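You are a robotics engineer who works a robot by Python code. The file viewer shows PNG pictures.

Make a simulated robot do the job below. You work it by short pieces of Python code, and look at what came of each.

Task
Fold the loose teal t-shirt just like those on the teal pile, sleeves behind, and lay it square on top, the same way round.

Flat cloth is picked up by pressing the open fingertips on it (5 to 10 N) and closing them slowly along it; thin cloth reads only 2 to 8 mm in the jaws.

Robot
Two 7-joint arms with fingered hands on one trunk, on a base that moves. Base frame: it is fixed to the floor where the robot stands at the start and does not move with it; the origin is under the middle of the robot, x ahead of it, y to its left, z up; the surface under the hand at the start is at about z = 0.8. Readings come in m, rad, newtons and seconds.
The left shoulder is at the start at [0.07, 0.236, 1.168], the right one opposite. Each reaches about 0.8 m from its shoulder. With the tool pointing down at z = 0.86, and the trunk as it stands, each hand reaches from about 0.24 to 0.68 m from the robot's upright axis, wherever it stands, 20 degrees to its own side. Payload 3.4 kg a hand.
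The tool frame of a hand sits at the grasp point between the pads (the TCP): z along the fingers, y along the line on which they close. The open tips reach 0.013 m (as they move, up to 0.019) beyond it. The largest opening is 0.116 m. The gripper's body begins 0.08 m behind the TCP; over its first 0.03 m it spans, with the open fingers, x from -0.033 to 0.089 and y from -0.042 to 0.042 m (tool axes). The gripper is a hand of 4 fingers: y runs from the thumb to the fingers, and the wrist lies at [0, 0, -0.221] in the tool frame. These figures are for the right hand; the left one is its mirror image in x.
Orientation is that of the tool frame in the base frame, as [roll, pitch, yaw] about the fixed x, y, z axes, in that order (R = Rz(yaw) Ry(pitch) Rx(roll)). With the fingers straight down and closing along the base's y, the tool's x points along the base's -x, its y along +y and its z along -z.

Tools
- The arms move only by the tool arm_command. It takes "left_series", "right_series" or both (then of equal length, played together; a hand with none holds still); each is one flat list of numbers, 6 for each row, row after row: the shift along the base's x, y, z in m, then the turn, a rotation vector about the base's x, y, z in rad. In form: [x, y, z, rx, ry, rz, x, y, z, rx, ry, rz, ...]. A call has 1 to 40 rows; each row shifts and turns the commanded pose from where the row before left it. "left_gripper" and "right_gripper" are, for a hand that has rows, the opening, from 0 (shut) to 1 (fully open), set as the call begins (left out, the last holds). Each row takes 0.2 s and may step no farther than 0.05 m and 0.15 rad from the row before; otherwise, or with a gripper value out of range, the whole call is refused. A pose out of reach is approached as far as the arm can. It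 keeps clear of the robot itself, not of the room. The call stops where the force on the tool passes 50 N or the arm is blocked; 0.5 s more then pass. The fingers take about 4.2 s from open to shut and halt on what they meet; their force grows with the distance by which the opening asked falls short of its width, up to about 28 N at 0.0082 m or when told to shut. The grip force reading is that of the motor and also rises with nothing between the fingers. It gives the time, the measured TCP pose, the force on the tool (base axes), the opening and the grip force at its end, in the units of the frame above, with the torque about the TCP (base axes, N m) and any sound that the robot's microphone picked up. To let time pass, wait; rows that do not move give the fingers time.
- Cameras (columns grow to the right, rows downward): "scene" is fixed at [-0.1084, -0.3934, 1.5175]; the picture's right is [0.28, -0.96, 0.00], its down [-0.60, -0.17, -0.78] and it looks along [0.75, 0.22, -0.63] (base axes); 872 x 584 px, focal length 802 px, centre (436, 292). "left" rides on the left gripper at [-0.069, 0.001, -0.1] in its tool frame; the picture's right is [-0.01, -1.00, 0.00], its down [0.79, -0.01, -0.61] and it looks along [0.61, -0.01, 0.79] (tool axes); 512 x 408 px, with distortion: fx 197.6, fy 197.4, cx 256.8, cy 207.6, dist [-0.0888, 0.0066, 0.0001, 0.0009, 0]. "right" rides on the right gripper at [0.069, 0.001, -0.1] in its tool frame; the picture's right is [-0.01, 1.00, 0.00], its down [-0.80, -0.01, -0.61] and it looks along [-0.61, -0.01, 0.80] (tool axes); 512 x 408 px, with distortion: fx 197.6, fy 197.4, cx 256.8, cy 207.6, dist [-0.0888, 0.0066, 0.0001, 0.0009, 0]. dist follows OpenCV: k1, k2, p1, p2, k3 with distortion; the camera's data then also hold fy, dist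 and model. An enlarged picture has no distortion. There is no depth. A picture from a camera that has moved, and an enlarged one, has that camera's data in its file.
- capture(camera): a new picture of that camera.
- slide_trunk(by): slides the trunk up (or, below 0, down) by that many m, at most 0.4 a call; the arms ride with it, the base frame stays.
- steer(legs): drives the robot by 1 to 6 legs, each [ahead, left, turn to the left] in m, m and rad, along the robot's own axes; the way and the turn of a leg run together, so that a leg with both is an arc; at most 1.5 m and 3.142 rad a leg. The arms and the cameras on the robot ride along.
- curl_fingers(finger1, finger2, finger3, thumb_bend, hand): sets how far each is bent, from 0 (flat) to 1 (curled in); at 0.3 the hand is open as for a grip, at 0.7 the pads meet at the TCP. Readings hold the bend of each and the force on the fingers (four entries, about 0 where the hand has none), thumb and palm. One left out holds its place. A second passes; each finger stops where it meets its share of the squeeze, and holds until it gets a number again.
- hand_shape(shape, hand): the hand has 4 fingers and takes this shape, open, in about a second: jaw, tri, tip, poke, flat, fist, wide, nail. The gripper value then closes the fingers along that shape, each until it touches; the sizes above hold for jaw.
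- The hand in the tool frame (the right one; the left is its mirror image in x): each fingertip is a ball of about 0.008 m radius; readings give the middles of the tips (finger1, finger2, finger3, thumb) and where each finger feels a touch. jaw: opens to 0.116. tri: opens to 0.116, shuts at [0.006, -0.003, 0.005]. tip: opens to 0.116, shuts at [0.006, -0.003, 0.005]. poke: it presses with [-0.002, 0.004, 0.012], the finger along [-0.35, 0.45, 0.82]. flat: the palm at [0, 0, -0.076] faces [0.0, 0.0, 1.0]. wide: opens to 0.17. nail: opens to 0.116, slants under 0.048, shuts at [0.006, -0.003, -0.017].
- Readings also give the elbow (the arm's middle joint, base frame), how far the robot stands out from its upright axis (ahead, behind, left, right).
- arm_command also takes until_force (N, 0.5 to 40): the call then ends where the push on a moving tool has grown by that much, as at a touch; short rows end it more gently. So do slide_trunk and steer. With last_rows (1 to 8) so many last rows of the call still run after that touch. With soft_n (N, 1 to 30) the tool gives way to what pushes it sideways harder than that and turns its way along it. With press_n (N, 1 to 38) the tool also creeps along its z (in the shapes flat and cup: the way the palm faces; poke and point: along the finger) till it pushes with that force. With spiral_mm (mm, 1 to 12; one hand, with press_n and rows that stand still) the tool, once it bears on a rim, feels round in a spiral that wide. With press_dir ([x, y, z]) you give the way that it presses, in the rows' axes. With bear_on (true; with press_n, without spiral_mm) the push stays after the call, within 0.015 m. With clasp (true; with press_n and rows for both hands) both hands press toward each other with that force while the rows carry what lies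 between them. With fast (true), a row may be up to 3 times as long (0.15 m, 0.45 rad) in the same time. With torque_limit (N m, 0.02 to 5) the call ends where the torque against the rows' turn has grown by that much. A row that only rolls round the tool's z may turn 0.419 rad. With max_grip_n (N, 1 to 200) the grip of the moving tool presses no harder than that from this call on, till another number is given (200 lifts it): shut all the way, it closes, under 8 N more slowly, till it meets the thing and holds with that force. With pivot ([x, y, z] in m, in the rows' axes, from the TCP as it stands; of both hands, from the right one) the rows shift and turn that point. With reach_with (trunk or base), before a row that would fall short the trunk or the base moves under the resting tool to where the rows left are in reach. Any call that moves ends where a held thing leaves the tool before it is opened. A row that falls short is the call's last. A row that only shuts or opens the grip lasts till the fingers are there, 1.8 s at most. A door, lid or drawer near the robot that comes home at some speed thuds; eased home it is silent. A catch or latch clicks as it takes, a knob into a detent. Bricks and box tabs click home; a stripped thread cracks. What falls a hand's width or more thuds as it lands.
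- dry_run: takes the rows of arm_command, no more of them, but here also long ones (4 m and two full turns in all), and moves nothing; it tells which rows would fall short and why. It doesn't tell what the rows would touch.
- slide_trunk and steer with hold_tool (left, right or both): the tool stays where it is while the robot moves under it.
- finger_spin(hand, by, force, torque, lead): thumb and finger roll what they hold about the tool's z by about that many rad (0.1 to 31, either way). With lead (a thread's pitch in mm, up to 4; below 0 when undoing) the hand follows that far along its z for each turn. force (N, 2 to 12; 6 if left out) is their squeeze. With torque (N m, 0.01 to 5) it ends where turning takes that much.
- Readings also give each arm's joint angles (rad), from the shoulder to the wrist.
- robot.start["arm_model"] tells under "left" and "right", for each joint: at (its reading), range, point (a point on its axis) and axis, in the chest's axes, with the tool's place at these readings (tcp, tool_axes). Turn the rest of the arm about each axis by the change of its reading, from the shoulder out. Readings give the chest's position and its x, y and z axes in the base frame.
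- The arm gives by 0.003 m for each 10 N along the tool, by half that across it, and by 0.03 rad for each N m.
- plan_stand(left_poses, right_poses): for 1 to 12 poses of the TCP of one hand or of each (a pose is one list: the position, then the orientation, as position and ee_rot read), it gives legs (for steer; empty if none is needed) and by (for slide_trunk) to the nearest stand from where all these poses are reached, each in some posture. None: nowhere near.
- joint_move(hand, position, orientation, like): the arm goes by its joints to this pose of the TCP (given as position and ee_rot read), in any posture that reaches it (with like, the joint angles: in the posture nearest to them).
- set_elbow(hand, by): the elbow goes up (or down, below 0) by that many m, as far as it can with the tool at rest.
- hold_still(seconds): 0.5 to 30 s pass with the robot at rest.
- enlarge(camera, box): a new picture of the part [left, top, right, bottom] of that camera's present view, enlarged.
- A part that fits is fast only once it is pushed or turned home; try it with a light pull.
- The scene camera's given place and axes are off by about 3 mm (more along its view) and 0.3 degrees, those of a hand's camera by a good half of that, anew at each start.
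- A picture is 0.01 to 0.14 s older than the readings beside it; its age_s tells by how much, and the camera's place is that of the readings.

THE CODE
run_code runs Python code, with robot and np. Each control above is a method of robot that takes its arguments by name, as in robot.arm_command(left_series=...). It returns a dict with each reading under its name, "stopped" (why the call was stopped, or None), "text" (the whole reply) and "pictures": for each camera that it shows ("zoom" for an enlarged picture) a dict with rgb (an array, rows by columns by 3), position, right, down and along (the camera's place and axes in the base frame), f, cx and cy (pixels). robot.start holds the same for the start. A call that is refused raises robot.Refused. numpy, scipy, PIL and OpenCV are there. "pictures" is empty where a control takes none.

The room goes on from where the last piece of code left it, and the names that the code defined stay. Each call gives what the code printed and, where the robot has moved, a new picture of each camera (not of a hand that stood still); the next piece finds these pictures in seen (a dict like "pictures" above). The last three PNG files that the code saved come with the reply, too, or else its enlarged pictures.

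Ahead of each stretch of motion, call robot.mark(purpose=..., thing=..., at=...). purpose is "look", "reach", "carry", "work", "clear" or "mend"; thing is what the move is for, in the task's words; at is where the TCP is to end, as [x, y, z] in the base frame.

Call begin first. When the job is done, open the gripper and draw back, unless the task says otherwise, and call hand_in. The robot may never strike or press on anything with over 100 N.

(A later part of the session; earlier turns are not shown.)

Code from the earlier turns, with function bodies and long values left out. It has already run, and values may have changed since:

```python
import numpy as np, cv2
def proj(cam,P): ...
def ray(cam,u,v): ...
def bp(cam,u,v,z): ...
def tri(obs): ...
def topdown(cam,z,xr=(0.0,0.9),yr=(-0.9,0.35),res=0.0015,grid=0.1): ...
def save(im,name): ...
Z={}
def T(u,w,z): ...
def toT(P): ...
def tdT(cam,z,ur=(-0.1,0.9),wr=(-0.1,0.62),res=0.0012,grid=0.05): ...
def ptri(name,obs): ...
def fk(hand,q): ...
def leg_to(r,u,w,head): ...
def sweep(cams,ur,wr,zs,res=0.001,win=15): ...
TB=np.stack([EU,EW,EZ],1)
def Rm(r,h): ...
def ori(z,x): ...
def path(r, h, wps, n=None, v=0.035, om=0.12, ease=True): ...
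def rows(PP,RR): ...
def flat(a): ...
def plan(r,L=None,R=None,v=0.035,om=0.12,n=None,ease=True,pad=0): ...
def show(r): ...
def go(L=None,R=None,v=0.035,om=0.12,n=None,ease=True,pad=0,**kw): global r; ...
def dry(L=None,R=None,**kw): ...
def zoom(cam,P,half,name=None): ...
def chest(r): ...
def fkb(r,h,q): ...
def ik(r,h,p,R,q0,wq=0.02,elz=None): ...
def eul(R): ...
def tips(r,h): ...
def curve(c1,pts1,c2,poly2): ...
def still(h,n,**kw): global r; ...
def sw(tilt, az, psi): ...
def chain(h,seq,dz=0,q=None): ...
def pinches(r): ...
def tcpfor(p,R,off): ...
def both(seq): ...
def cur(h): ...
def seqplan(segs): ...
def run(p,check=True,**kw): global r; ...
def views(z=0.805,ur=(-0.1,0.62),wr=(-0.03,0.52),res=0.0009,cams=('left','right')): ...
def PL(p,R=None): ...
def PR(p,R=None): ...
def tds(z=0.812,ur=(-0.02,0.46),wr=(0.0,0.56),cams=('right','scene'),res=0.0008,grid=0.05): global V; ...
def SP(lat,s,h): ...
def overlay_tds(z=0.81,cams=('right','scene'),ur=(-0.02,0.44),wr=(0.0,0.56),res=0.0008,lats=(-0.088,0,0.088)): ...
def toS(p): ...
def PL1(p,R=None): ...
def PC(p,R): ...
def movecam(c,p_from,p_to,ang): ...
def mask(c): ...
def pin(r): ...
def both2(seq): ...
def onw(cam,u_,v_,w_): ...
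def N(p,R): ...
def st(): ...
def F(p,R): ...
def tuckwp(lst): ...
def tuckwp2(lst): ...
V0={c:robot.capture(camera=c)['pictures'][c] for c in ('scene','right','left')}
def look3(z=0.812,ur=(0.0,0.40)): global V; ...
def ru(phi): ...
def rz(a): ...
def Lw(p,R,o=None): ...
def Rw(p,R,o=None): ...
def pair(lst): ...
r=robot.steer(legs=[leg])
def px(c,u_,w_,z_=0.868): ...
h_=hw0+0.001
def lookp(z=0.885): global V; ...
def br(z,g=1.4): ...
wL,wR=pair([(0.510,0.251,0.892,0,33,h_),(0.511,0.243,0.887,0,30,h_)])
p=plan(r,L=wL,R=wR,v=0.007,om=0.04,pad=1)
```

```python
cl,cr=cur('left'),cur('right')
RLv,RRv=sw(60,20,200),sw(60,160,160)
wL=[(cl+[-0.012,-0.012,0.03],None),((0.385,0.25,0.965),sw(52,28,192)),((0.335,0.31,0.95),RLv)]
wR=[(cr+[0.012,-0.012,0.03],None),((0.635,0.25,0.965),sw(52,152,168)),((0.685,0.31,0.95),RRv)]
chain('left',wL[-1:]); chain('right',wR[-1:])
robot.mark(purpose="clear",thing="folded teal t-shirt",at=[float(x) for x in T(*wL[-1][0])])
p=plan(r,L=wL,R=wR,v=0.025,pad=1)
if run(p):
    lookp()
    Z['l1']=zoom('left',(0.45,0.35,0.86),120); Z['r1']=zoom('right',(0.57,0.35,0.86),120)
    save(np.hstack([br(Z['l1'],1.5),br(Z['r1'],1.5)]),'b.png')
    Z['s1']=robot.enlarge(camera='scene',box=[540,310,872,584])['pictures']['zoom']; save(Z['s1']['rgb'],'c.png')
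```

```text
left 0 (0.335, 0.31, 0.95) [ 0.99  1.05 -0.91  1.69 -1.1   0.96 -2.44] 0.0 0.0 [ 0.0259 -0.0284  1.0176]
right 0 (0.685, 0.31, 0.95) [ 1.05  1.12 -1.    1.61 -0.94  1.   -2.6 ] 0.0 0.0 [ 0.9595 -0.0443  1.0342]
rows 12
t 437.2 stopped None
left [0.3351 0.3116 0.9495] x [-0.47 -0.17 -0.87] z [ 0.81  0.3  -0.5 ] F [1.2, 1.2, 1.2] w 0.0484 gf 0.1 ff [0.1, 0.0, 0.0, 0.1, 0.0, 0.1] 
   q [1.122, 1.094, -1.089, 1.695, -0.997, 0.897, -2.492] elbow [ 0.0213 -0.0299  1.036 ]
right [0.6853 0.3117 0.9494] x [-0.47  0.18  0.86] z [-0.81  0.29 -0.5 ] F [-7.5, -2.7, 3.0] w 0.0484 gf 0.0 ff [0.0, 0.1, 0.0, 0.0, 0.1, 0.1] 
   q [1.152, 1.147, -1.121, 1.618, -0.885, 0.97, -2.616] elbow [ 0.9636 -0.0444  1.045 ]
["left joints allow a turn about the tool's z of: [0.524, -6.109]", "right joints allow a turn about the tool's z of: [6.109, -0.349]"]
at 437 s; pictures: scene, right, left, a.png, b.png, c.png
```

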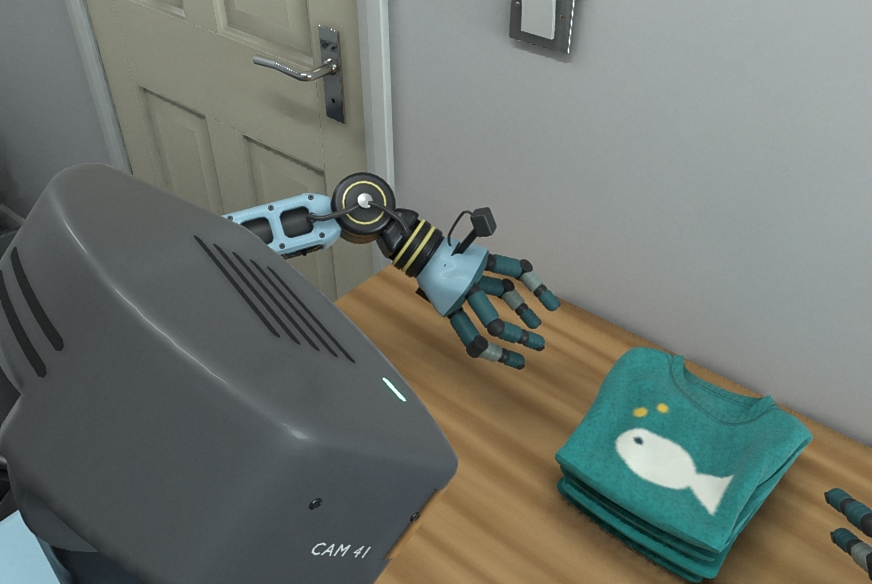

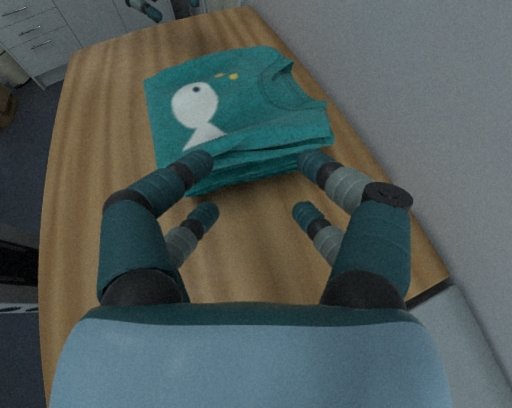

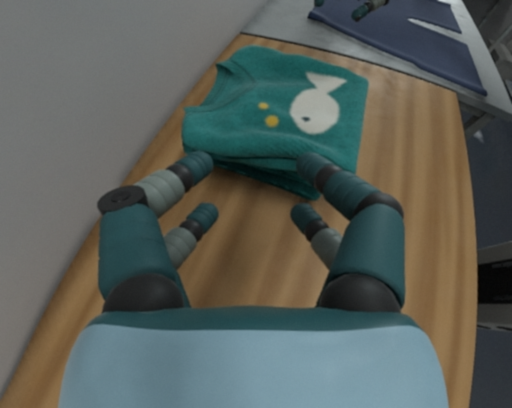

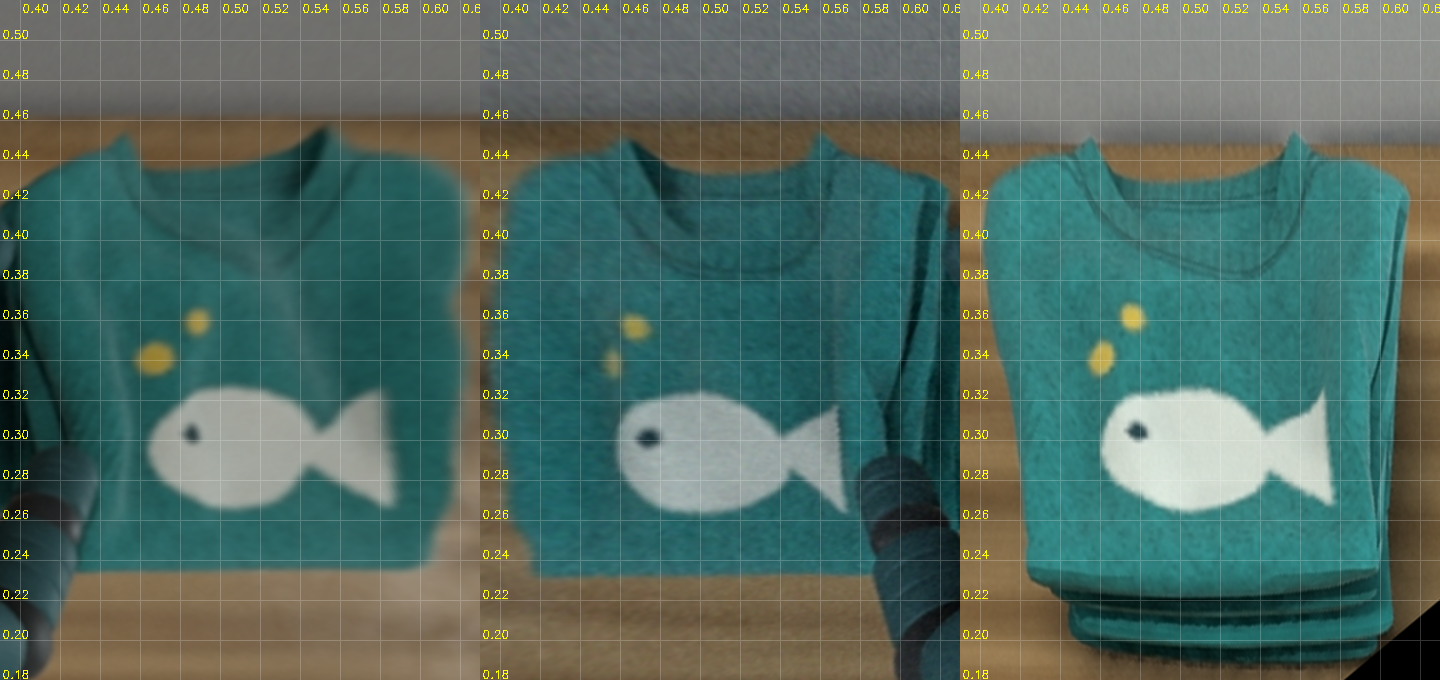

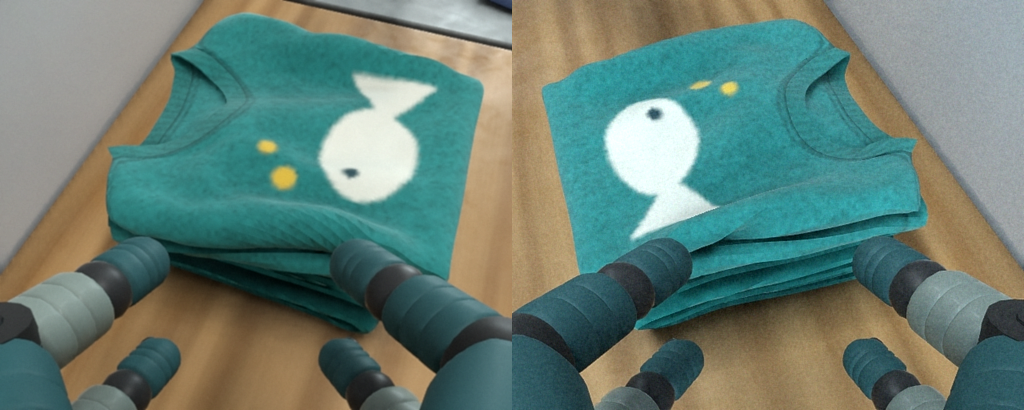

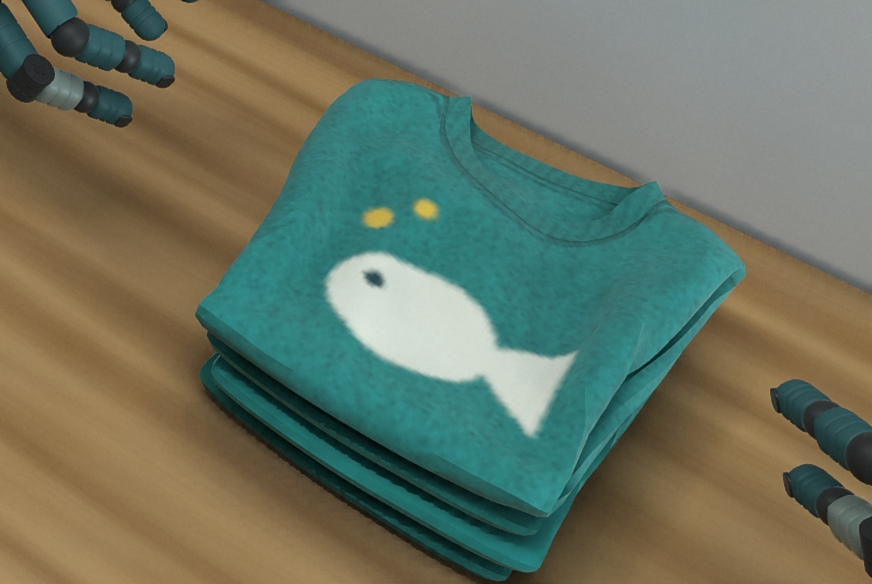

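```python
Z['l2']=robot.enlarge(camera='left',box=[170,95,320,215])['pictures']['zoom']
Z['r2']=robot.enlarge(camera='right',box=[195,85,345,205])['pictures']['zoom']
Z['s2']=robot.enlarge(camera='scene',box=[690,410,850,570])['pictures']['zoom']
save(cv2.resize(br(Z['l2'],1.8),None,fx=1.7,fy=1.7,interpolation=cv2.INTER_CUBIC),'a.png')
save(cv2.resize(br(Z['r2'],1.8),None,fx=1.7,fy=1.7,interpolation=cv2.INTER_CUBIC),'b.png')
save(br(Z['s2'],1.3),'c.png')
print(toT(Z['l2']['position']),toT(Z['r2']['position']),Z['l2']['rgb'].shape,Z['s2']['rgb'].shape)
```

```text
[0.2857 0.2939 1.059 ] [0.7353 0.2949 1.0591] (410, 512, 3) (584, 872, 3)
at 437 s; pictures: a.png, b.png, c.png
```

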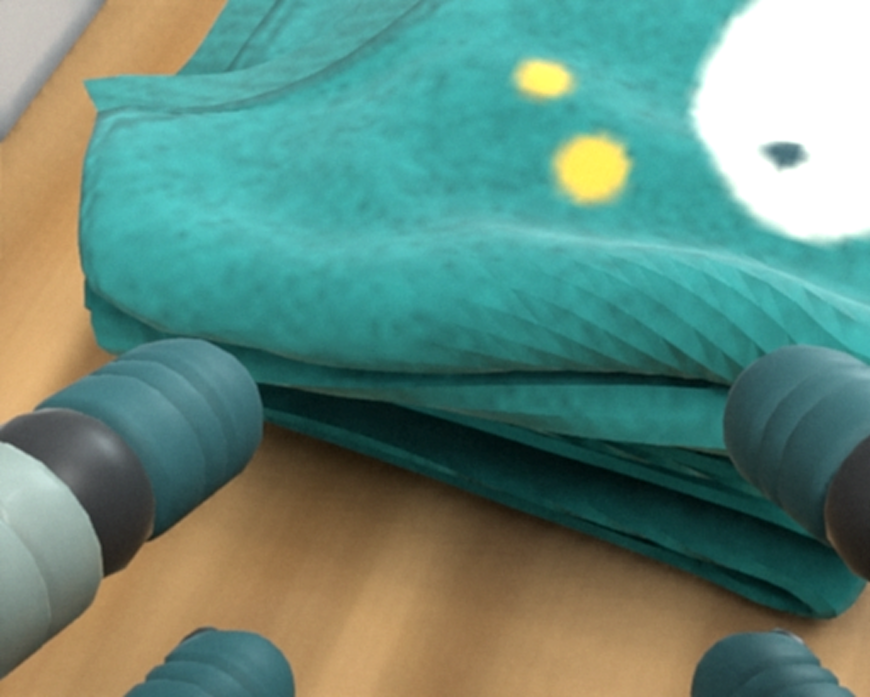

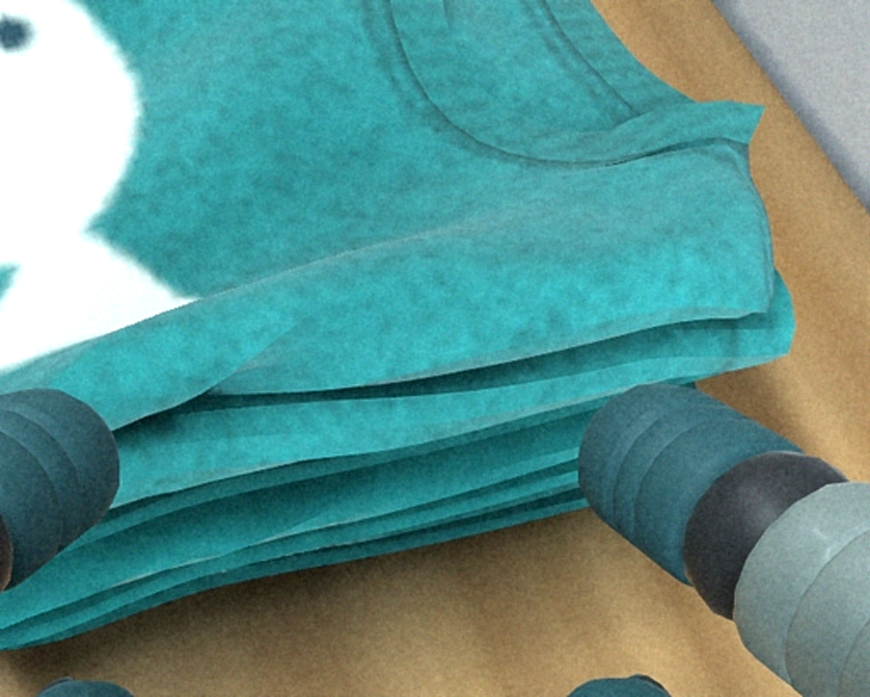

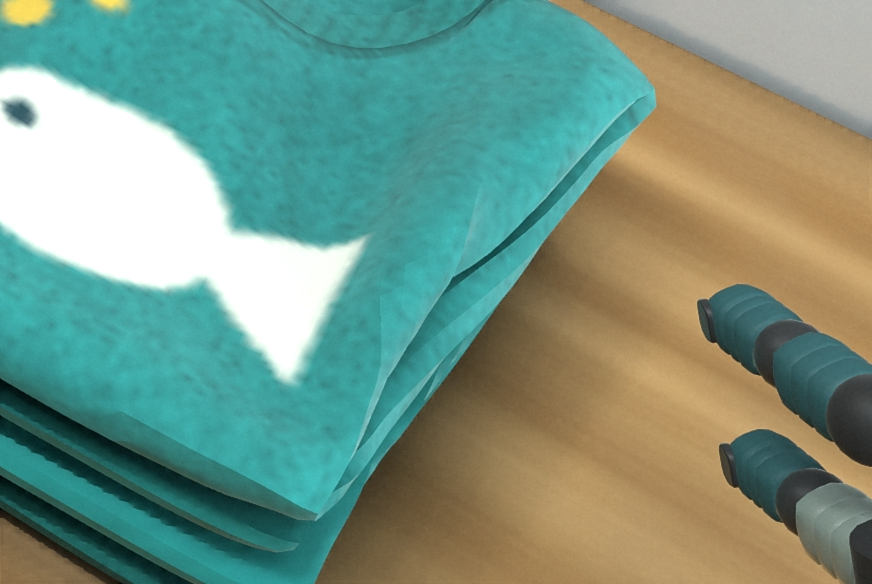

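```python
k=1.7
ptri('top corner R',[(Z['r2'],765/k,312/k),(Z['s2'],645,97)])
ptri('hem corner R',[(Z['r2'],790/k,352/k),(Z['s2'],656,105)])
ptri('junction R',[(Z['r2'],200/k,392/k),(Z['s2'],453,278)])
print('top nose R'); curve(Z['r2'],[(300/k,391/k),(450/k,368/k),(600/k,338/k),(700/k,318/k)],Z['s2'],[(453,278),(500,245),(550,195),(590,150),(620,115),(645,97)])
print('hem nose R'); curve(Z['r2'],[(200/k,478/k),(350/k,452/k),(500/k,418/k),(650/k,385/k)],Z['s2'],[(400,400),(470,330),(530,260),(590,190),(630,140),(656,105)])
print('left nose, two cams')
cs=Z['s1']
for p_ in [(120,305),(200,338),(350,368),(500,368),(650,372)]:
    print(p_,[toT(bp(Z['l2'],p_[0]/k,p_[1]/k,zz)) for zz in (0.865,0.875,0.885)])
for p_ in [(110,352),(260,382),(450,412),(650,440)]:
    print('hem',p_,[toT(bp(Z['l2'],p_[0]/k,p_[1]/k,zz)) for zz in (0.855,0.865,0.875)])
for p_ in [(335,100),(305,145),(283,200),(240,258),(200,308)]:
    print('scene',p_,[toT(bp(cs,*p_,zz)) for zz in (0.875,0.885,0.895)])
```

```text
top corner R base [ 0.5355 -0.6104  0.8798] table [0.6109 0.4293 0.8798] [array([-1.7,  2.5]), array([ 0.6, -3.4])]
hem corner R base [ 0.5433 -0.617   0.8682] table [0.6137 0.4391 0.8682] [array([ 0.3, -0.4]), array([0.1, 0.6])]
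junction R base [ 0.4337 -0.5526  0.8974] table [0.5989 0.3128 0.8974] [array([ 2.3, -8.7]), array([ 2.7, 10.9])]
top nose R
(176.47058823529412, 230.0) [0.5952 0.3319 0.8807] [array([-0. ,  0.2]), array([ 0.1, -0.2])]
(264.70588235294116, 216.47058823529412) [0.6028 0.3616 0.8836] [array([ 0.1, -0. ]), array([0.2, 0.1])]
(352.94117647058823, 198.82352941176472) [0.6066 0.3931 0.8835] [array([0., 0.]), array([ 0.2, -0. ])]
(411.7647058823529, 187.05882352941177) [0.6089 0.4148 0.883 ] [array([0., 0.]), array([ 0.2, -0. ])]
hem nose R
(117.64705882352942, 281.1764705882353) [0.601  0.3073 0.8708] [array([-0. ,  0.3]), array([ 0.1, -0.4])]
(205.88235294117646, 265.88235294117646) [0.6052 0.3389 0.8697] [array([ 0.1, -0. ]), array([0.2, 0. ])]
(294.11764705882354, 245.88235294117646) [0.6085 0.3717 0.8697] [array([-0. ,  0.1]), array([ 0.1, -0.1])]
(382.3529411764706, 226.47058823529412) [0.6116 0.4057 0.8692] [array([ 0.1, -0.1]), array([0.2, 0.1])]
left nose, two cams
(120, 305) [array([0.4117, 0.4303, 0.865 ]), array([0.4052, 0.4232, 0.875 ]), array([0.3987, 0.4162, 0.885 ])]
(200, 338) [array([0.4098, 0.4096, 0.865 ]), array([0.4034, 0.4036, 0.875 ]), array([0.397 , 0.3977, 0.885 ])]
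(350, 368) [array([0.414 , 0.3757, 0.865 ]), array([0.4074, 0.3715, 0.875 ]), array([0.4008, 0.3673, 0.885 ])]
(500, 368) [array([0.4254, 0.3453, 0.865 ]), array([0.4182, 0.3426, 0.875 ]), array([0.411, 0.34 , 0.885])]
(650, 372) [array([0.4358, 0.3144, 0.865 ]), array([0.4281, 0.3134, 0.875 ]), array([0.4203, 0.3123, 0.885 ])]
hem (110, 352) [array([0.4054, 0.433 , 0.855 ]), array([0.3996, 0.4262, 0.865 ]), array([0.3937, 0.4194, 0.875 ])]
hem (260, 382) [array([0.4099, 0.3974, 0.855 ]), array([0.4038, 0.3923, 0.865 ]), array([0.3977, 0.3873, 0.875 ])]
hem (450, 412) [array([0.4174, 0.3542, 0.855 ]), array([0.411 , 0.3513, 0.865 ]), array([0.4045, 0.3483, 0.875 ])]
hem (650, 440) [array([0.426, 0.31 , 0.855]), array([0.4192, 0.3093, 0.865 ]), array([0.4123, 0.3085, 0.875 ])]
scene (335, 100) [array([0.3976, 0.4123, 0.875 ]), array([0.4018, 0.402 , 0.885 ]), array([0.4061, 0.3917, 0.895 ])]
scene (305, 145) [array([0.4029, 0.3715, 0.875 ]), array([0.4071, 0.3619, 0.885 ]), array([0.4112, 0.3522, 0.895 ])]
scene (283, 200) [array([0.4147, 0.3296, 0.875 ]), array([0.4187, 0.3206, 0.885 ]), array([0.4227, 0.3116, 0.895 ])]
scene (240, 258) [array([0.4189, 0.2821, 0.875 ]), array([0.4228, 0.2739, 0.885 ]), array([0.4267, 0.2656, 0.895 ])]
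scene (200, 308) [array([0.4211, 0.2429, 0.875 ]), array([0.425 , 0.2352, 0.885 ]), array([0.4289, 0.2276, 0.895 ])]
at 437 s; pictures: none, as the robot has not moved
```

```python
c=robot.capture(camera='right')['pictures']['right']; Rr=Rm(r,'right'); P0=np.array(r['right_position'])
def onx(u_,v_,x_):
    d=Rr.T@ray(c,u_,v_); o=Rr.T@(c['position']-P0); return np.round(o+d*(x_-o[0])/d[0],4)
print('closed',[onx(*q,0.019) for q in [(266,160),(280,172),(335,200),(360,285)]])
print('closed near pair',[onx(*q,-0.019) for q in [(271,213),(288,228),(318,250)]])
print('open 0.048',[onx(*q,0.019) for q in [(308,160),(328,174),(385,207)]], r['right_fingertips'], r['right_bend'])
# chest clearance from stored pictures
save(np.hstack([V0['right']['rgb'],Z['baseL']['rgb'][:408],Z['baseR']['rgb'][:408]]),'a.png')
print(toT(Z['baseL']['position']),toT(Z['baseR']['position']))
print(robot.start['text'][:1500])
```

```text
closed [array([0.019 , 0.0061, 0.0117]), array([ 0.019 ,  0.013 , -0.0042]), array([ 0.019 ,  0.0347, -0.0308]), array([ 0.019 ,  0.0291, -0.0717])]
closed near pair [array([-0.019 ,  0.0101,  0.0075]), array([-0.019 ,  0.0202, -0.008 ]), array([-0.019 ,  0.0351, -0.0266])]
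open 0.048 [array([0.019 , 0.0316, 0.0115]), array([ 0.019 ,  0.0386, -0.0066]), array([ 0.019 ,  0.055 , -0.0361])] [[0.0192, 0.032, 0.0044], [-0.0187, 0.0328, 0.0039], [-0.0186, -0.0325, 0.005], [0.0184, -0.031, 0.0054]] [0.53, 0.53, 0.53, 0.54]
[0.0869 0.138  1.1547] [0.5606 0.0963 1.2481]
t: 0.0
left_position: [0.4111, -0.0139, 1.0543]
left_ee_rot: [3.14, 0.0, 3.142]
left_force: [0.0, 0.0, 0.0]
left_ft_torque: [0.0, 0.0, 0.0]
left_grip_width: 0.1159
left_finger_force: 0.2
left_shape: jaw
left_bend: [0.3, 0.3, 0.3, 0.3]
left_finger forces: [0.0, 0.0, 0.0, 0.1, 0.1, 0.0]
left_fingertips: [[-0.0184, 0.0668, 0.005], [0.0191, 0.066, 0.0045], [0.0189, -0.066, 0.0043], [-0.0178, -0.0659, 0.0053]]
left_joint angles: [1.682, 0.248, -1.36, 1.653, -1.442, 1.796, -0.14]
left_elbow: [0.34, 0.276, 1.205]
right_position: [0.3195, -0.4307, 1.1477]
right_ee_rot: [3.14, 0.0, 3.142]
right_force: [0.0, 0.0, 0.0]
right_ft_torque: [0.0, 0.0, 0.0]
right_grip_width: 0.1159
right_finger_force: 0.1
right_shape: jaw
right_bend: [0.3, 0.3, 0.3, 0.3]
right_finger forces: [0.0, 0.0, 0.0, 0.0, 0.0, 0.1]
right_fingertips: [[0.0194, 0.0663, 0.0043], [-0.0195, 0.0657, 0.0044], [-0.0189, -0.0659, 0.0047], [0.0195, -0.0663, 0.0044]]
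right_joint angles: [0.623, 1.906, -0.138, 1.948, -1.107, 1.918, 1.901]
right_elbow: [0.043, -0.496, 1.255]
trunk travel left (down, up): [-0.675, 0.265]
robot x, y, heading: [0.0003, 0.0005, 0.001]
stands out: [0.51, 0.26, 0.34, 0.57]
chest position: [0.0024, -0.0018, 1.1683]
chest axes: [[1.0, 0.0, -0.0021], [0.0, 1.0, 0.0015], [0.0021, -0.0015, 1.0]]
at 437 s; pictures: a.png
```

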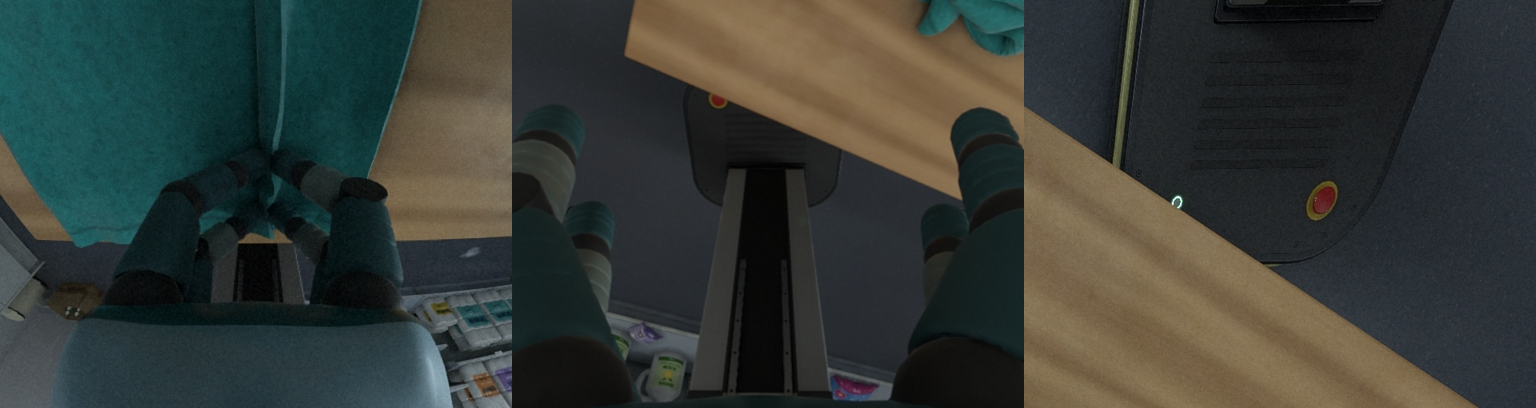

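```python
oT=np.array([0,0.008,0.005])
def RLt(yaw): return sw(51,yaw,270+yaw)
def RRt(yaw): return sw(51,180-yaw,90-yaw)
def Lt(p,yaw): return (np.round(tcpfor(p,RLt(yaw),oT),4),RLt(yaw))
def Rt(p,yaw): return (np.round(tcpfor(p,RRt(yaw),oT),4),RRt(yaw))
print(np.round(TB.T@RLt(0),2)); print(np.round(TB.T@RRt(0),2))
Ls=[Lt((0.372,0.395,0.874),10),Lt((0.437,0.398,0.876),10),Lt((0.435,0.44,0.882),22),Lt((0.425,0.482,0.885),35),Lt((0.38,0.46,0.94),38)]
Rs=[Rt((0.64,0.395,0.877),10),Rt((0.58,0.398,0.877),10),Rt((0.582,0.44,0.882),22),Rt((0.592,0.482,0.885),35),Rt((0.64,0.46,0.94),38)]
chain('left',Ls); chain('right',Rs)
p=plan(r,L=Ls,R=Rs,v=0.03); print(len(p['left_series'])//6, robot.dry_run(**p)['text'][:500])
```

```text
[[-0.   -0.63  0.78]
 [-1.    0.   -0.  ]
 [-0.   -0.78 -0.63]]
[[ 0.    0.63 -0.78]
 [ 1.    0.    0.  ]
 [ 0.   -0.78 -0.63]]
left 0 [0.3731 0.3952 0.8834] [ 1.35  0.58 -1.35  0.94 -0.95  1.15 -1.25] 0.0 0.0 [0.1263 0.0708 1.0393]
left 0 [0.4381 0.3982 0.8854] [ 1.37  0.45 -1.38  0.93 -0.99  1.07 -1.16] 0.0 0.0 [0.1577 0.0848 1.0405]
left 0 [0.4361 0.4404 0.8914] [ 1.4   0.4  -1.42  0.85 -1.04  0.93 -1.  ] 0.0 0.0 [0.171  0.0904 1.0473]
left 0 [0.4259 0.4827 0.8944] [ 1.44  0.34 -1.47  0.76 -1.1   0.79 -0.8 ] 0.0 0.0 [0.1874 0.0959 1.0545]
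left 0 [0.3809 0.4607 0.9494] [ 1.54  0.58 -1.52  1.08 -1.17  0.8  -0.59] 0.0 0.0 [0.1247 0.0748 1.0825]
right 0 [0.6389 0.3952 0.8864] [ 1.38  0.6  -1.4   0.87 -0.87  1.21 -1.34] 0.0 0.0 [0.8558 0.0648 1.0473]
right 0 [0.5789 0.3982 0.8864] [ 1.39  0.51 -1.42  0.9  -0.9   1.11 -1.25] 0.0 0.0 [0.833  0.0762 1.047 ]
right 0 [0.5809 0.4404 0.8914] [ 1.42  0.46 -1.45  0.83 -0.94  0.98 -1.09] 0.0 0.0 [0.82   0.0824 1.0523]
right 0 [0.5911 0.4827 0.8944] [ 1.45  0.4  -1.5   0.74 -1.    0.83 -0.91] 0.0 0.0 [0.804  0.0887 1.0581]
right 0 [0.6391 0.4607 0.9494] [ 1.55  0.64 -1.54  1.04 -1.05  0.84 -0.72] 0.0 0.0 [0.8644 0.0635 1.0859]
25 every row is in reach
left fingertips at the last pose, as now bent (base frame): [[0.67, -0.391, 0.921], [0.633, -0.399, 0.921], [0.644, -0.44, 0.972], [0.679, -0.431, 0.971]]
right fingertips at the last pose, as now bent (base frame): [[0.547, -0.673, 0.921], [0.528, -0.64, 0.921], [0.565, -0.62, 0.972], [0.582, -0.654, 0.971]]
at 437 s; pictures: scene
```

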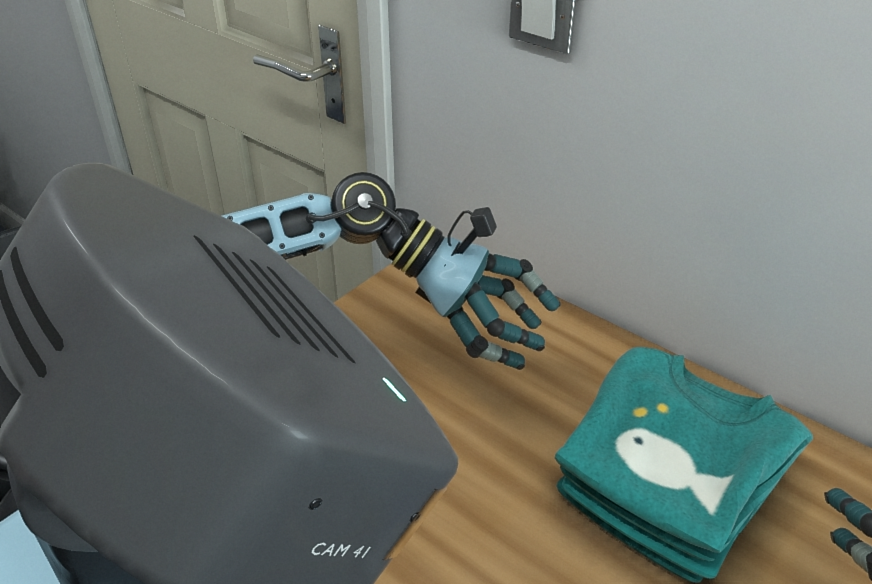

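```python
robot.mark(purpose="reach",thing="folded teal t-shirt, side edges at the shoulders",at=[float(x) for x in T(*Ls[0][0])])
for h in ('left','right'):
    r=robot.curl_fingers(finger1=0.7,finger2=0.7,finger3=0.3,thumb_bend=0.3,hand=h)
print(r['left_fingertips'],r['right_fingertips'])
wL=[((0.35,0.365,0.925),sw(54,14,250)),Lt((0.374,0.395,0.875),10)]
wR=[((0.665,0.365,0.925),sw(54,166,110)),Rt((0.639,0.395,0.878),10)]
p=plan(r,L=wL,R=wR,v=0.02,om=0.12,pad=2)
if run(p):
    FL0,FR0=np.array(r['left_force']),np.array(r['right_force']); st()
    Z['l3']=zoom('left',(0.41,0.39,0.875),110); Z['r3']=zoom('right',(0.60,0.39,0.877),110)
    save(cv2.resize(np.hstack([br(Z['l3'],1.6),br(Z['r3'],1.6)]),None,fx=1.4,fy=1.4,interpolation=cv2.INTER_CUBIC),'a.png')
    Z['s3']=robot.enlarge(camera='scene',box=[560,300,872,560])['pictures']['zoom']; save(Z['s3']['rgb'],'b.png')
```

```text
[[-0.0195, 0.0082, 0.0046], [0.0191, 0.0082, 0.005], [0.0192, -0.066, 0.0045], [-0.0181, -0.0658, 0.0042]] [[0.0192, 0.0075, 0.0043], [-0.0192, 0.0081, 0.0051], [-0.0194, -0.0598, 0.0054], [0.0187, -0.0658, 0.005]]
rows 18
t 444.1 stopped None
left [0.3749 0.3954 0.884 ] x [ 0.17 -0.99  0.  ] z [ 0.77  0.13 -0.63] F [0.0, -0.9, 1.8] w 0.0589 gf 0.2 ff [0.0, 0.0, 0.1, 0.0, 0.0, 0.0] 
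   q [1.335, 0.583, -1.323, 0.956, -0.976, 1.157, -1.236] elbow [0.1257 0.0683 1.038 ]
right [0.6382 0.3951 0.8872] x [ 0.17  0.99 -0.  ] z [-0.77  0.13 -0.63] F [-8.1, -4.6, 3.7] w 0.0592 gf 0.1 ff [0.0, 0.1, 0.0, 0.0, 0.0, 0.1] 
   q [1.381, 0.618, -1.396, 0.901, -0.876, 1.201, -1.325] elbow [0.8611 0.0624 1.047 ]
["left joints allow a turn about the tool's z of: [1.745, -4.538]", "right joints allow a turn about the tool's z of: [4.712, -1.745]"]
[[0.37   0.4143 0.8747]
 [0.3769 0.3764 0.8746]
 [0.4226 0.3844 0.9325]
 [0.4159 0.4211 0.9324]] 
 [[0.6429 0.4137 0.8787]
 [0.6361 0.3759 0.8777]
 [0.5908 0.3847 0.9347]
 [0.5969 0.4212 0.9353]]
dF [0. 0. 0.] [0. 0. 0.]
at 444 s; pictures: scene, right, left, a.png, b.png
```

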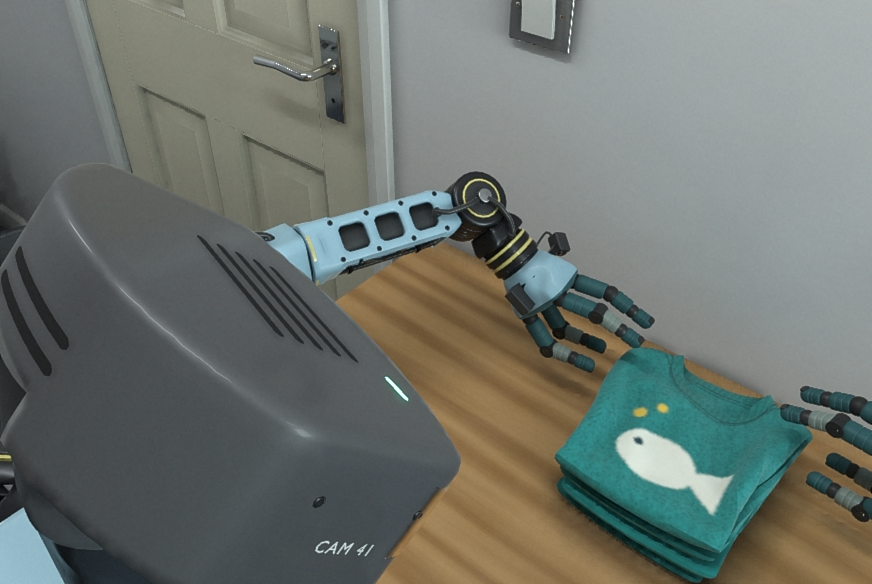

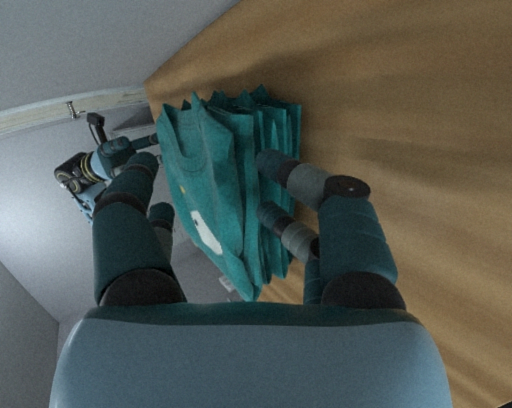

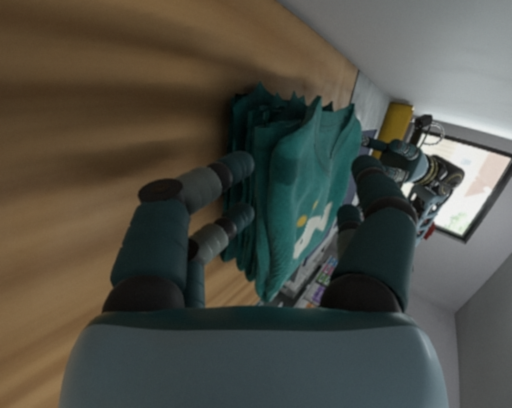

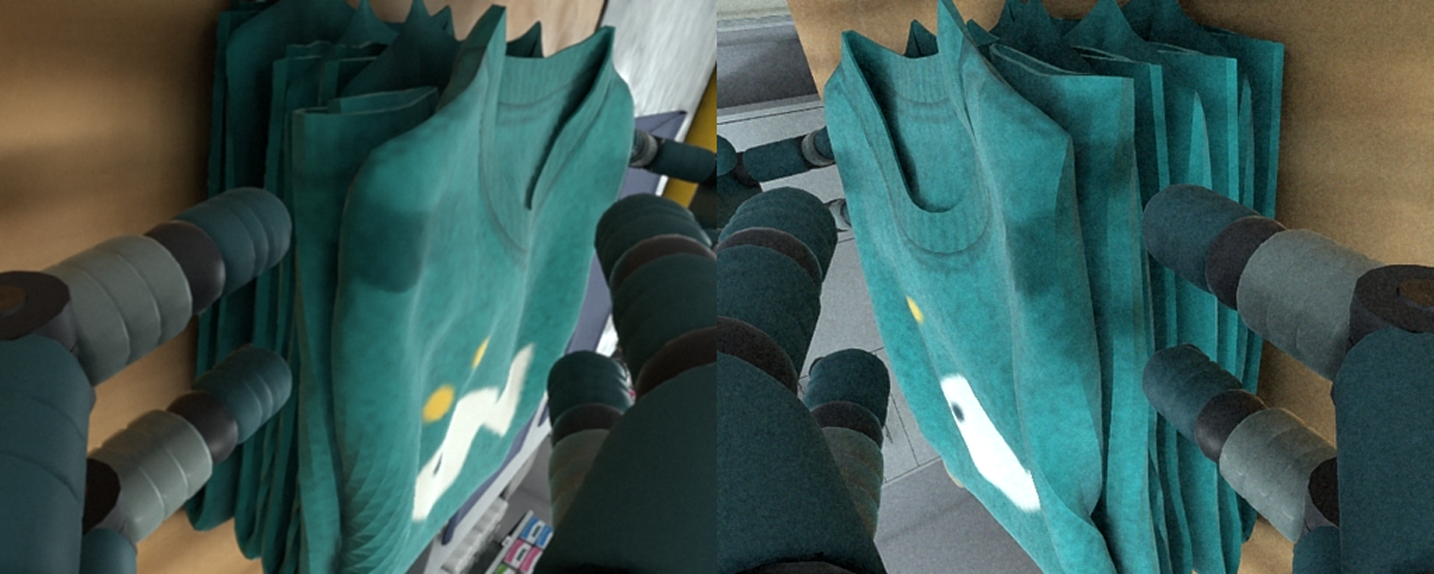

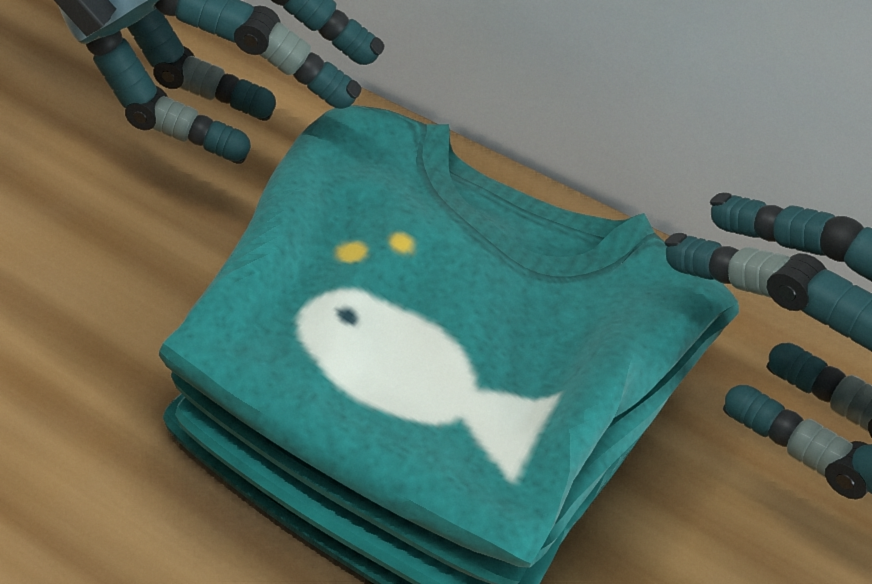

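```python
k=1.7;m=1.4
sc=lambda pts,k,off=0:[((a-off)/k,b/k) for a,b in pts]
print('L top'); curve(Z['l3'],sc([(346,200),(337,270),(333,340),(335,410)],m),Z['l2'],sc([(95,275),(120,305),(200,338),(350,368),(500,368),(650,372)],k))
print('L hem'); curve(Z['l3'],sc([(296,115),(296,220),(297,320),(300,420)],m),Z['l2'],sc([(100,345),(110,352),(260,382),(450,412),(650,440)],k))
print('R top'); curve(Z['r3'],sc([(1072,142),(1078,220),(1088,300),(1099,390)],m,717),Z['r2'],sc([(770,311),(700,318),(600,338),(450,368),(300,391),(200,392)],k))
print('R hem'); curve(Z['r3'],sc([(1133,80),(1137,190),(1143,300),(1147,420)],m,717),Z['r2'],sc([(792,350),(650,385),(500,418),(350,452),(200,478)],k))
```

```text
L top
(247.14285714285717, 142.85714285714286) [0.4076 0.4133 0.8695] [array([-0.2,  0.1]), array([-0.1, -0.1])]
(240.71428571428572, 192.85714285714286) [0.4082 0.3956 0.8697] [array([-0.1,  0. ]), array([-0. , -0.1])]
(237.85714285714286, 242.85714285714286) [0.4095 0.3758 0.8712] [array([ 0.1, -0.1]), array([0. , 0.2])]
(239.2857142857143, 292.8571428571429) [0.4241 0.3441 0.8671] [array([-0., -0.]), array([0., 0.])]
L hem
(211.42857142857144, 82.14285714285715) [0.4086 0.4289 0.8511] [array([-0.1,  0. ]), array([-0.1, -0.1])]
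(211.42857142857144, 157.14285714285714) [0.4096 0.4039 0.8541] [array([ 0.1, -0.1]), array([0. , 0.1])]
(212.14285714285717, 228.57142857142858) [0.4131 0.3747 0.856 ] [array([ 0.1, -0.1]), array([0. , 0.2])]
(214.2857142857143, 300.0) [0.4181 0.3385 0.8585] [array([-0.1,  0. ]), array([-0. , -0.1])]
R top
(253.57142857142858, 101.42857142857143) [0.608  0.4288 0.8781] [array([0.1, 0.1]), array([ 0., -0.])]
(257.8571428571429, 157.14285714285714) [0.6044 0.4109 0.8779] [array([-0.1,  0. ]), array([-0. ,  0.1])]
(265.0, 214.2857142857143) [0.6009 0.3889 0.877 ] [array([-0. ,  0.1]), array([0. , 0.1])]
(272.8571428571429, 278.5714285714286) [0.5959 0.3585 0.8757] [array([-0.1,  0. ]), array([0. , 0.2])]
R hem
(297.14285714285717, 57.142857142857146) [0.6073 0.4385 0.8592] [array([-0.1,  0. ]), array([-0. ,  0.1])]
(300.0, 135.71428571428572) [0.6068 0.4142 0.8613] [array([0.1, 0.1]), array([ 0. , -0.1])]
(304.2857142857143, 214.2857142857143) [0.6042 0.3843 0.8619] [array([0. , 0.1]), array([0., 0.])]
(307.14285714285717, 300.0) [0.6022 0.3449 0.8646] [array([0. , 0.1]), array([ 0., -0.])]
at 444 s; pictures: none, as the robot has not moved
```

```python
wL=[Lt((0.392,0.398,0.8675),8),Lt((0.414,0.398,0.868),8)]
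wR=[Rt((0.62,0.398,0.8735),8),Rt((0.598,0.398,0.874),8)]
robot.mark(purpose="work",thing="folded teal t-shirt, tuck the side edges in flush with the pile",at=[float(x) for x in T(*Lt((0.437,0.398,0.874),8)[0])])
def looks():
    Z['l3']=zoom('left',(0.42,0.39,0.875),110); Z['r3']=zoom('right',(0.595,0.39,0.877),110)
    save(cv2.resize(np.hstack([br(Z['l3'],1.6),br(Z['r3'],1.6)]),None,fx=1.4,fy=1.4,interpolation=cv2.INTER_CUBIC),'a.png')
    Z['s3']=robot.enlarge(camera='scene',box=[560,300,872,560])['pictures']['zoom']; save(Z['s3']['rgb'],'b.png')
p=plan(r,L=wL,R=wR,v=0.006,pad=1)
if run(p):
    st(); looks()
```

```text
rows 11
t 447.0 stopped None
left [0.4149 0.3981 0.8779] x [ 0.14 -0.99  0.  ] z [ 0.77  0.11 -0.63] F [2.0, 2.1, 1.2] w 0.0589 gf 0.1 ff [0.0, 0.1, 0.1, 0.0, 0.1, 0.0] 
   q [1.353, 0.483, -1.374, 0.895, -0.948, 1.121, -1.248] elbow [0.1509 0.0804 1.039 ]
right [0.5965 0.3984 0.8839] x [0.14 0.99 0.  ] z [-0.77  0.11 -0.63] F [-7.5, -4.4, 4.2] w 0.0589 gf 0.0 ff [0.0, 0.1, 0.0, 0.1, 0.0, 0.0] 
   q [1.382, 0.518, -1.403, 0.857, -0.894, 1.18, -1.311] elbow [0.8361 0.0744 1.047 ]
["left joints allow a turn about the tool's z of: [1.745, -4.538]", "right joints allow a turn about the tool's z of: [4.538, -1.745]"]
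[[0.4106 0.4172 0.8686]
 [0.4163 0.379  0.8684]
 [0.462  0.3855 0.9266]
 [0.4564 0.4224 0.9265]] 
 [[0.6005 0.4172 0.8754]
 [0.595  0.3792 0.8744]
 [0.5493 0.3864 0.9313]
 [0.5541 0.4231 0.9318]]
dF [ 2.   3.  -0.6] [0.6 0.2 0.5]
at 447 s; pictures: scene, right, left, a.png, b.png
```

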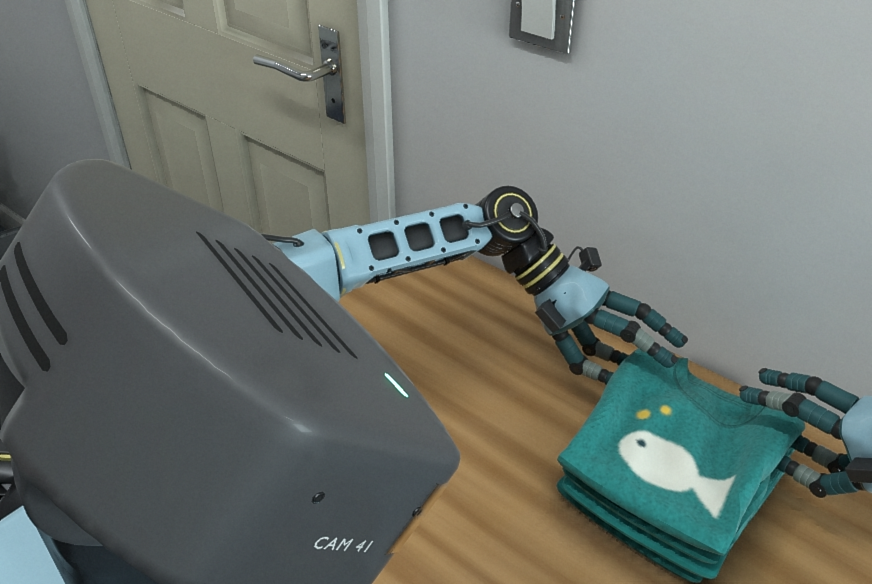

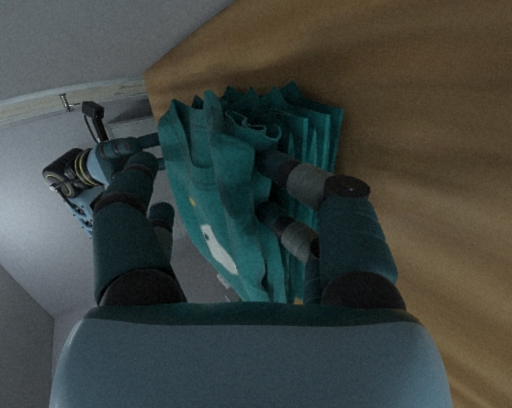

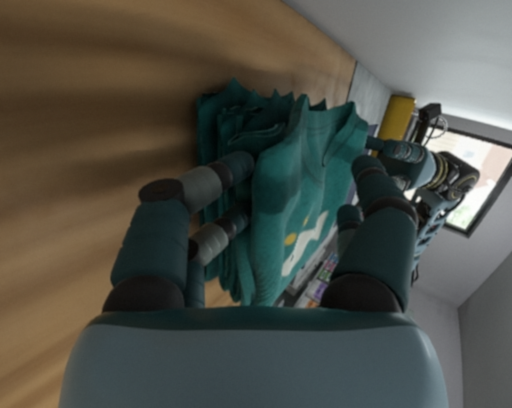

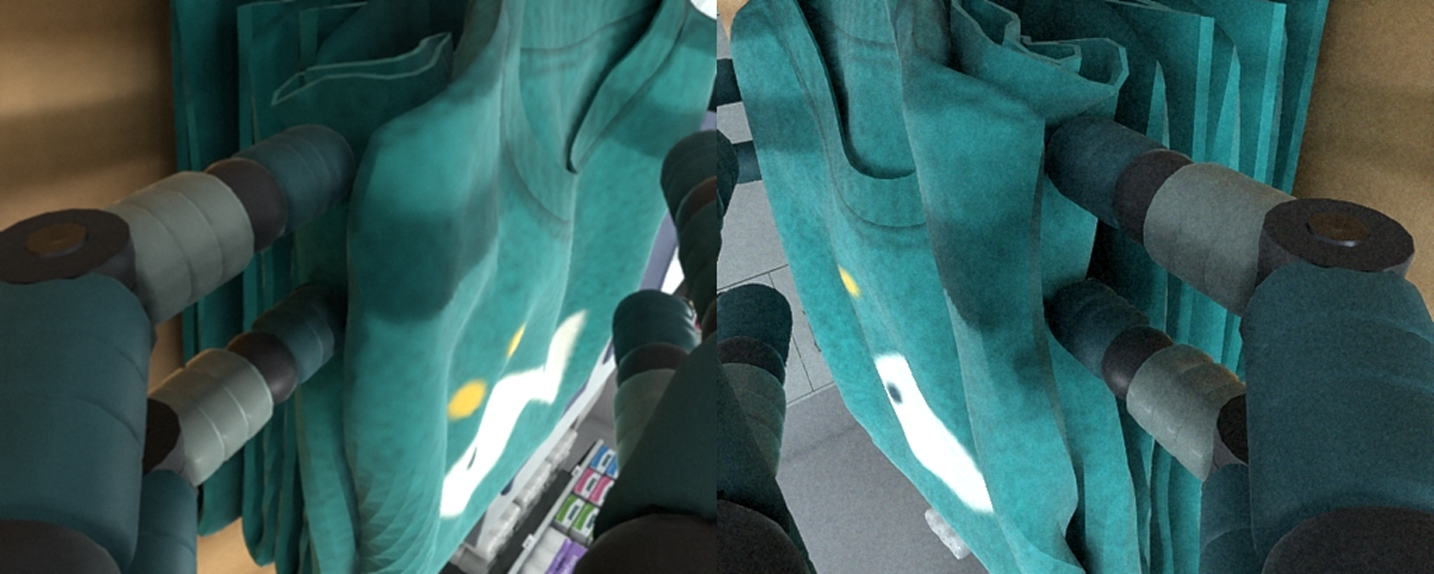

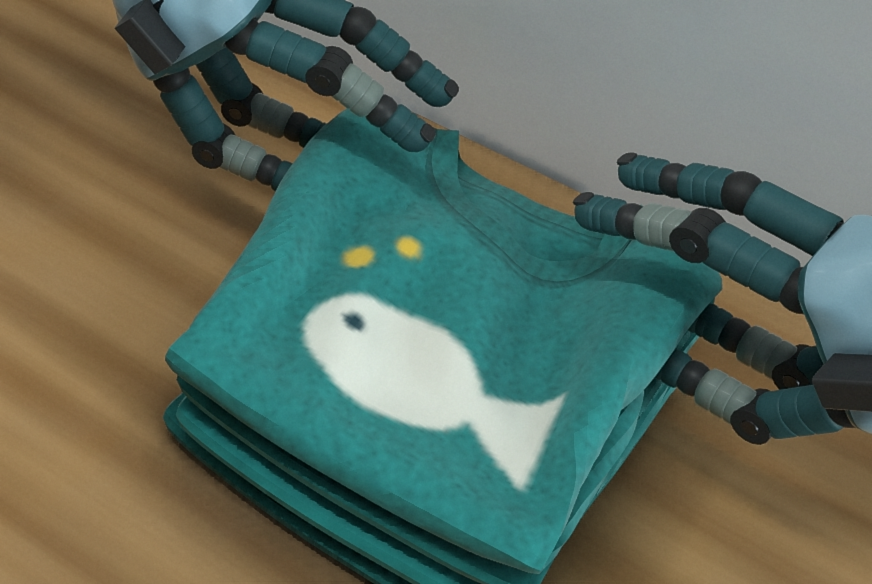

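```python
Z['s4']=robot.enlarge(camera='scene',box=[540,310,872,584])['pictures']['zoom']
save(np.hstack([tdT(Z['s1'],0.885,(0.38,0.64),(0.19,0.48),0.0005,0.02),tdT(Z['s4'],0.885,(0.38,0.64),(0.19,0.48),0.0005,0.02)]),'a.png')
Z['l4']=robot.enlarge(camera='left',box=[190,75,380,225])['pictures']['zoom']
Z['r4']=robot.enlarge(camera='right',box=[140,70,330,220])['pictures']['zoom']
save(cv2.resize(np.hstack([np.rot90(br(Z['l4'],1.7),1),np.rot90(br(Z['r4'],1.7),-1)]),None,fx=1.6,fy=1.6,interpolation=cv2.INTER_CUBIC),'b.png')
```

```text
at 447 s; pictures: a.png, b.png
```

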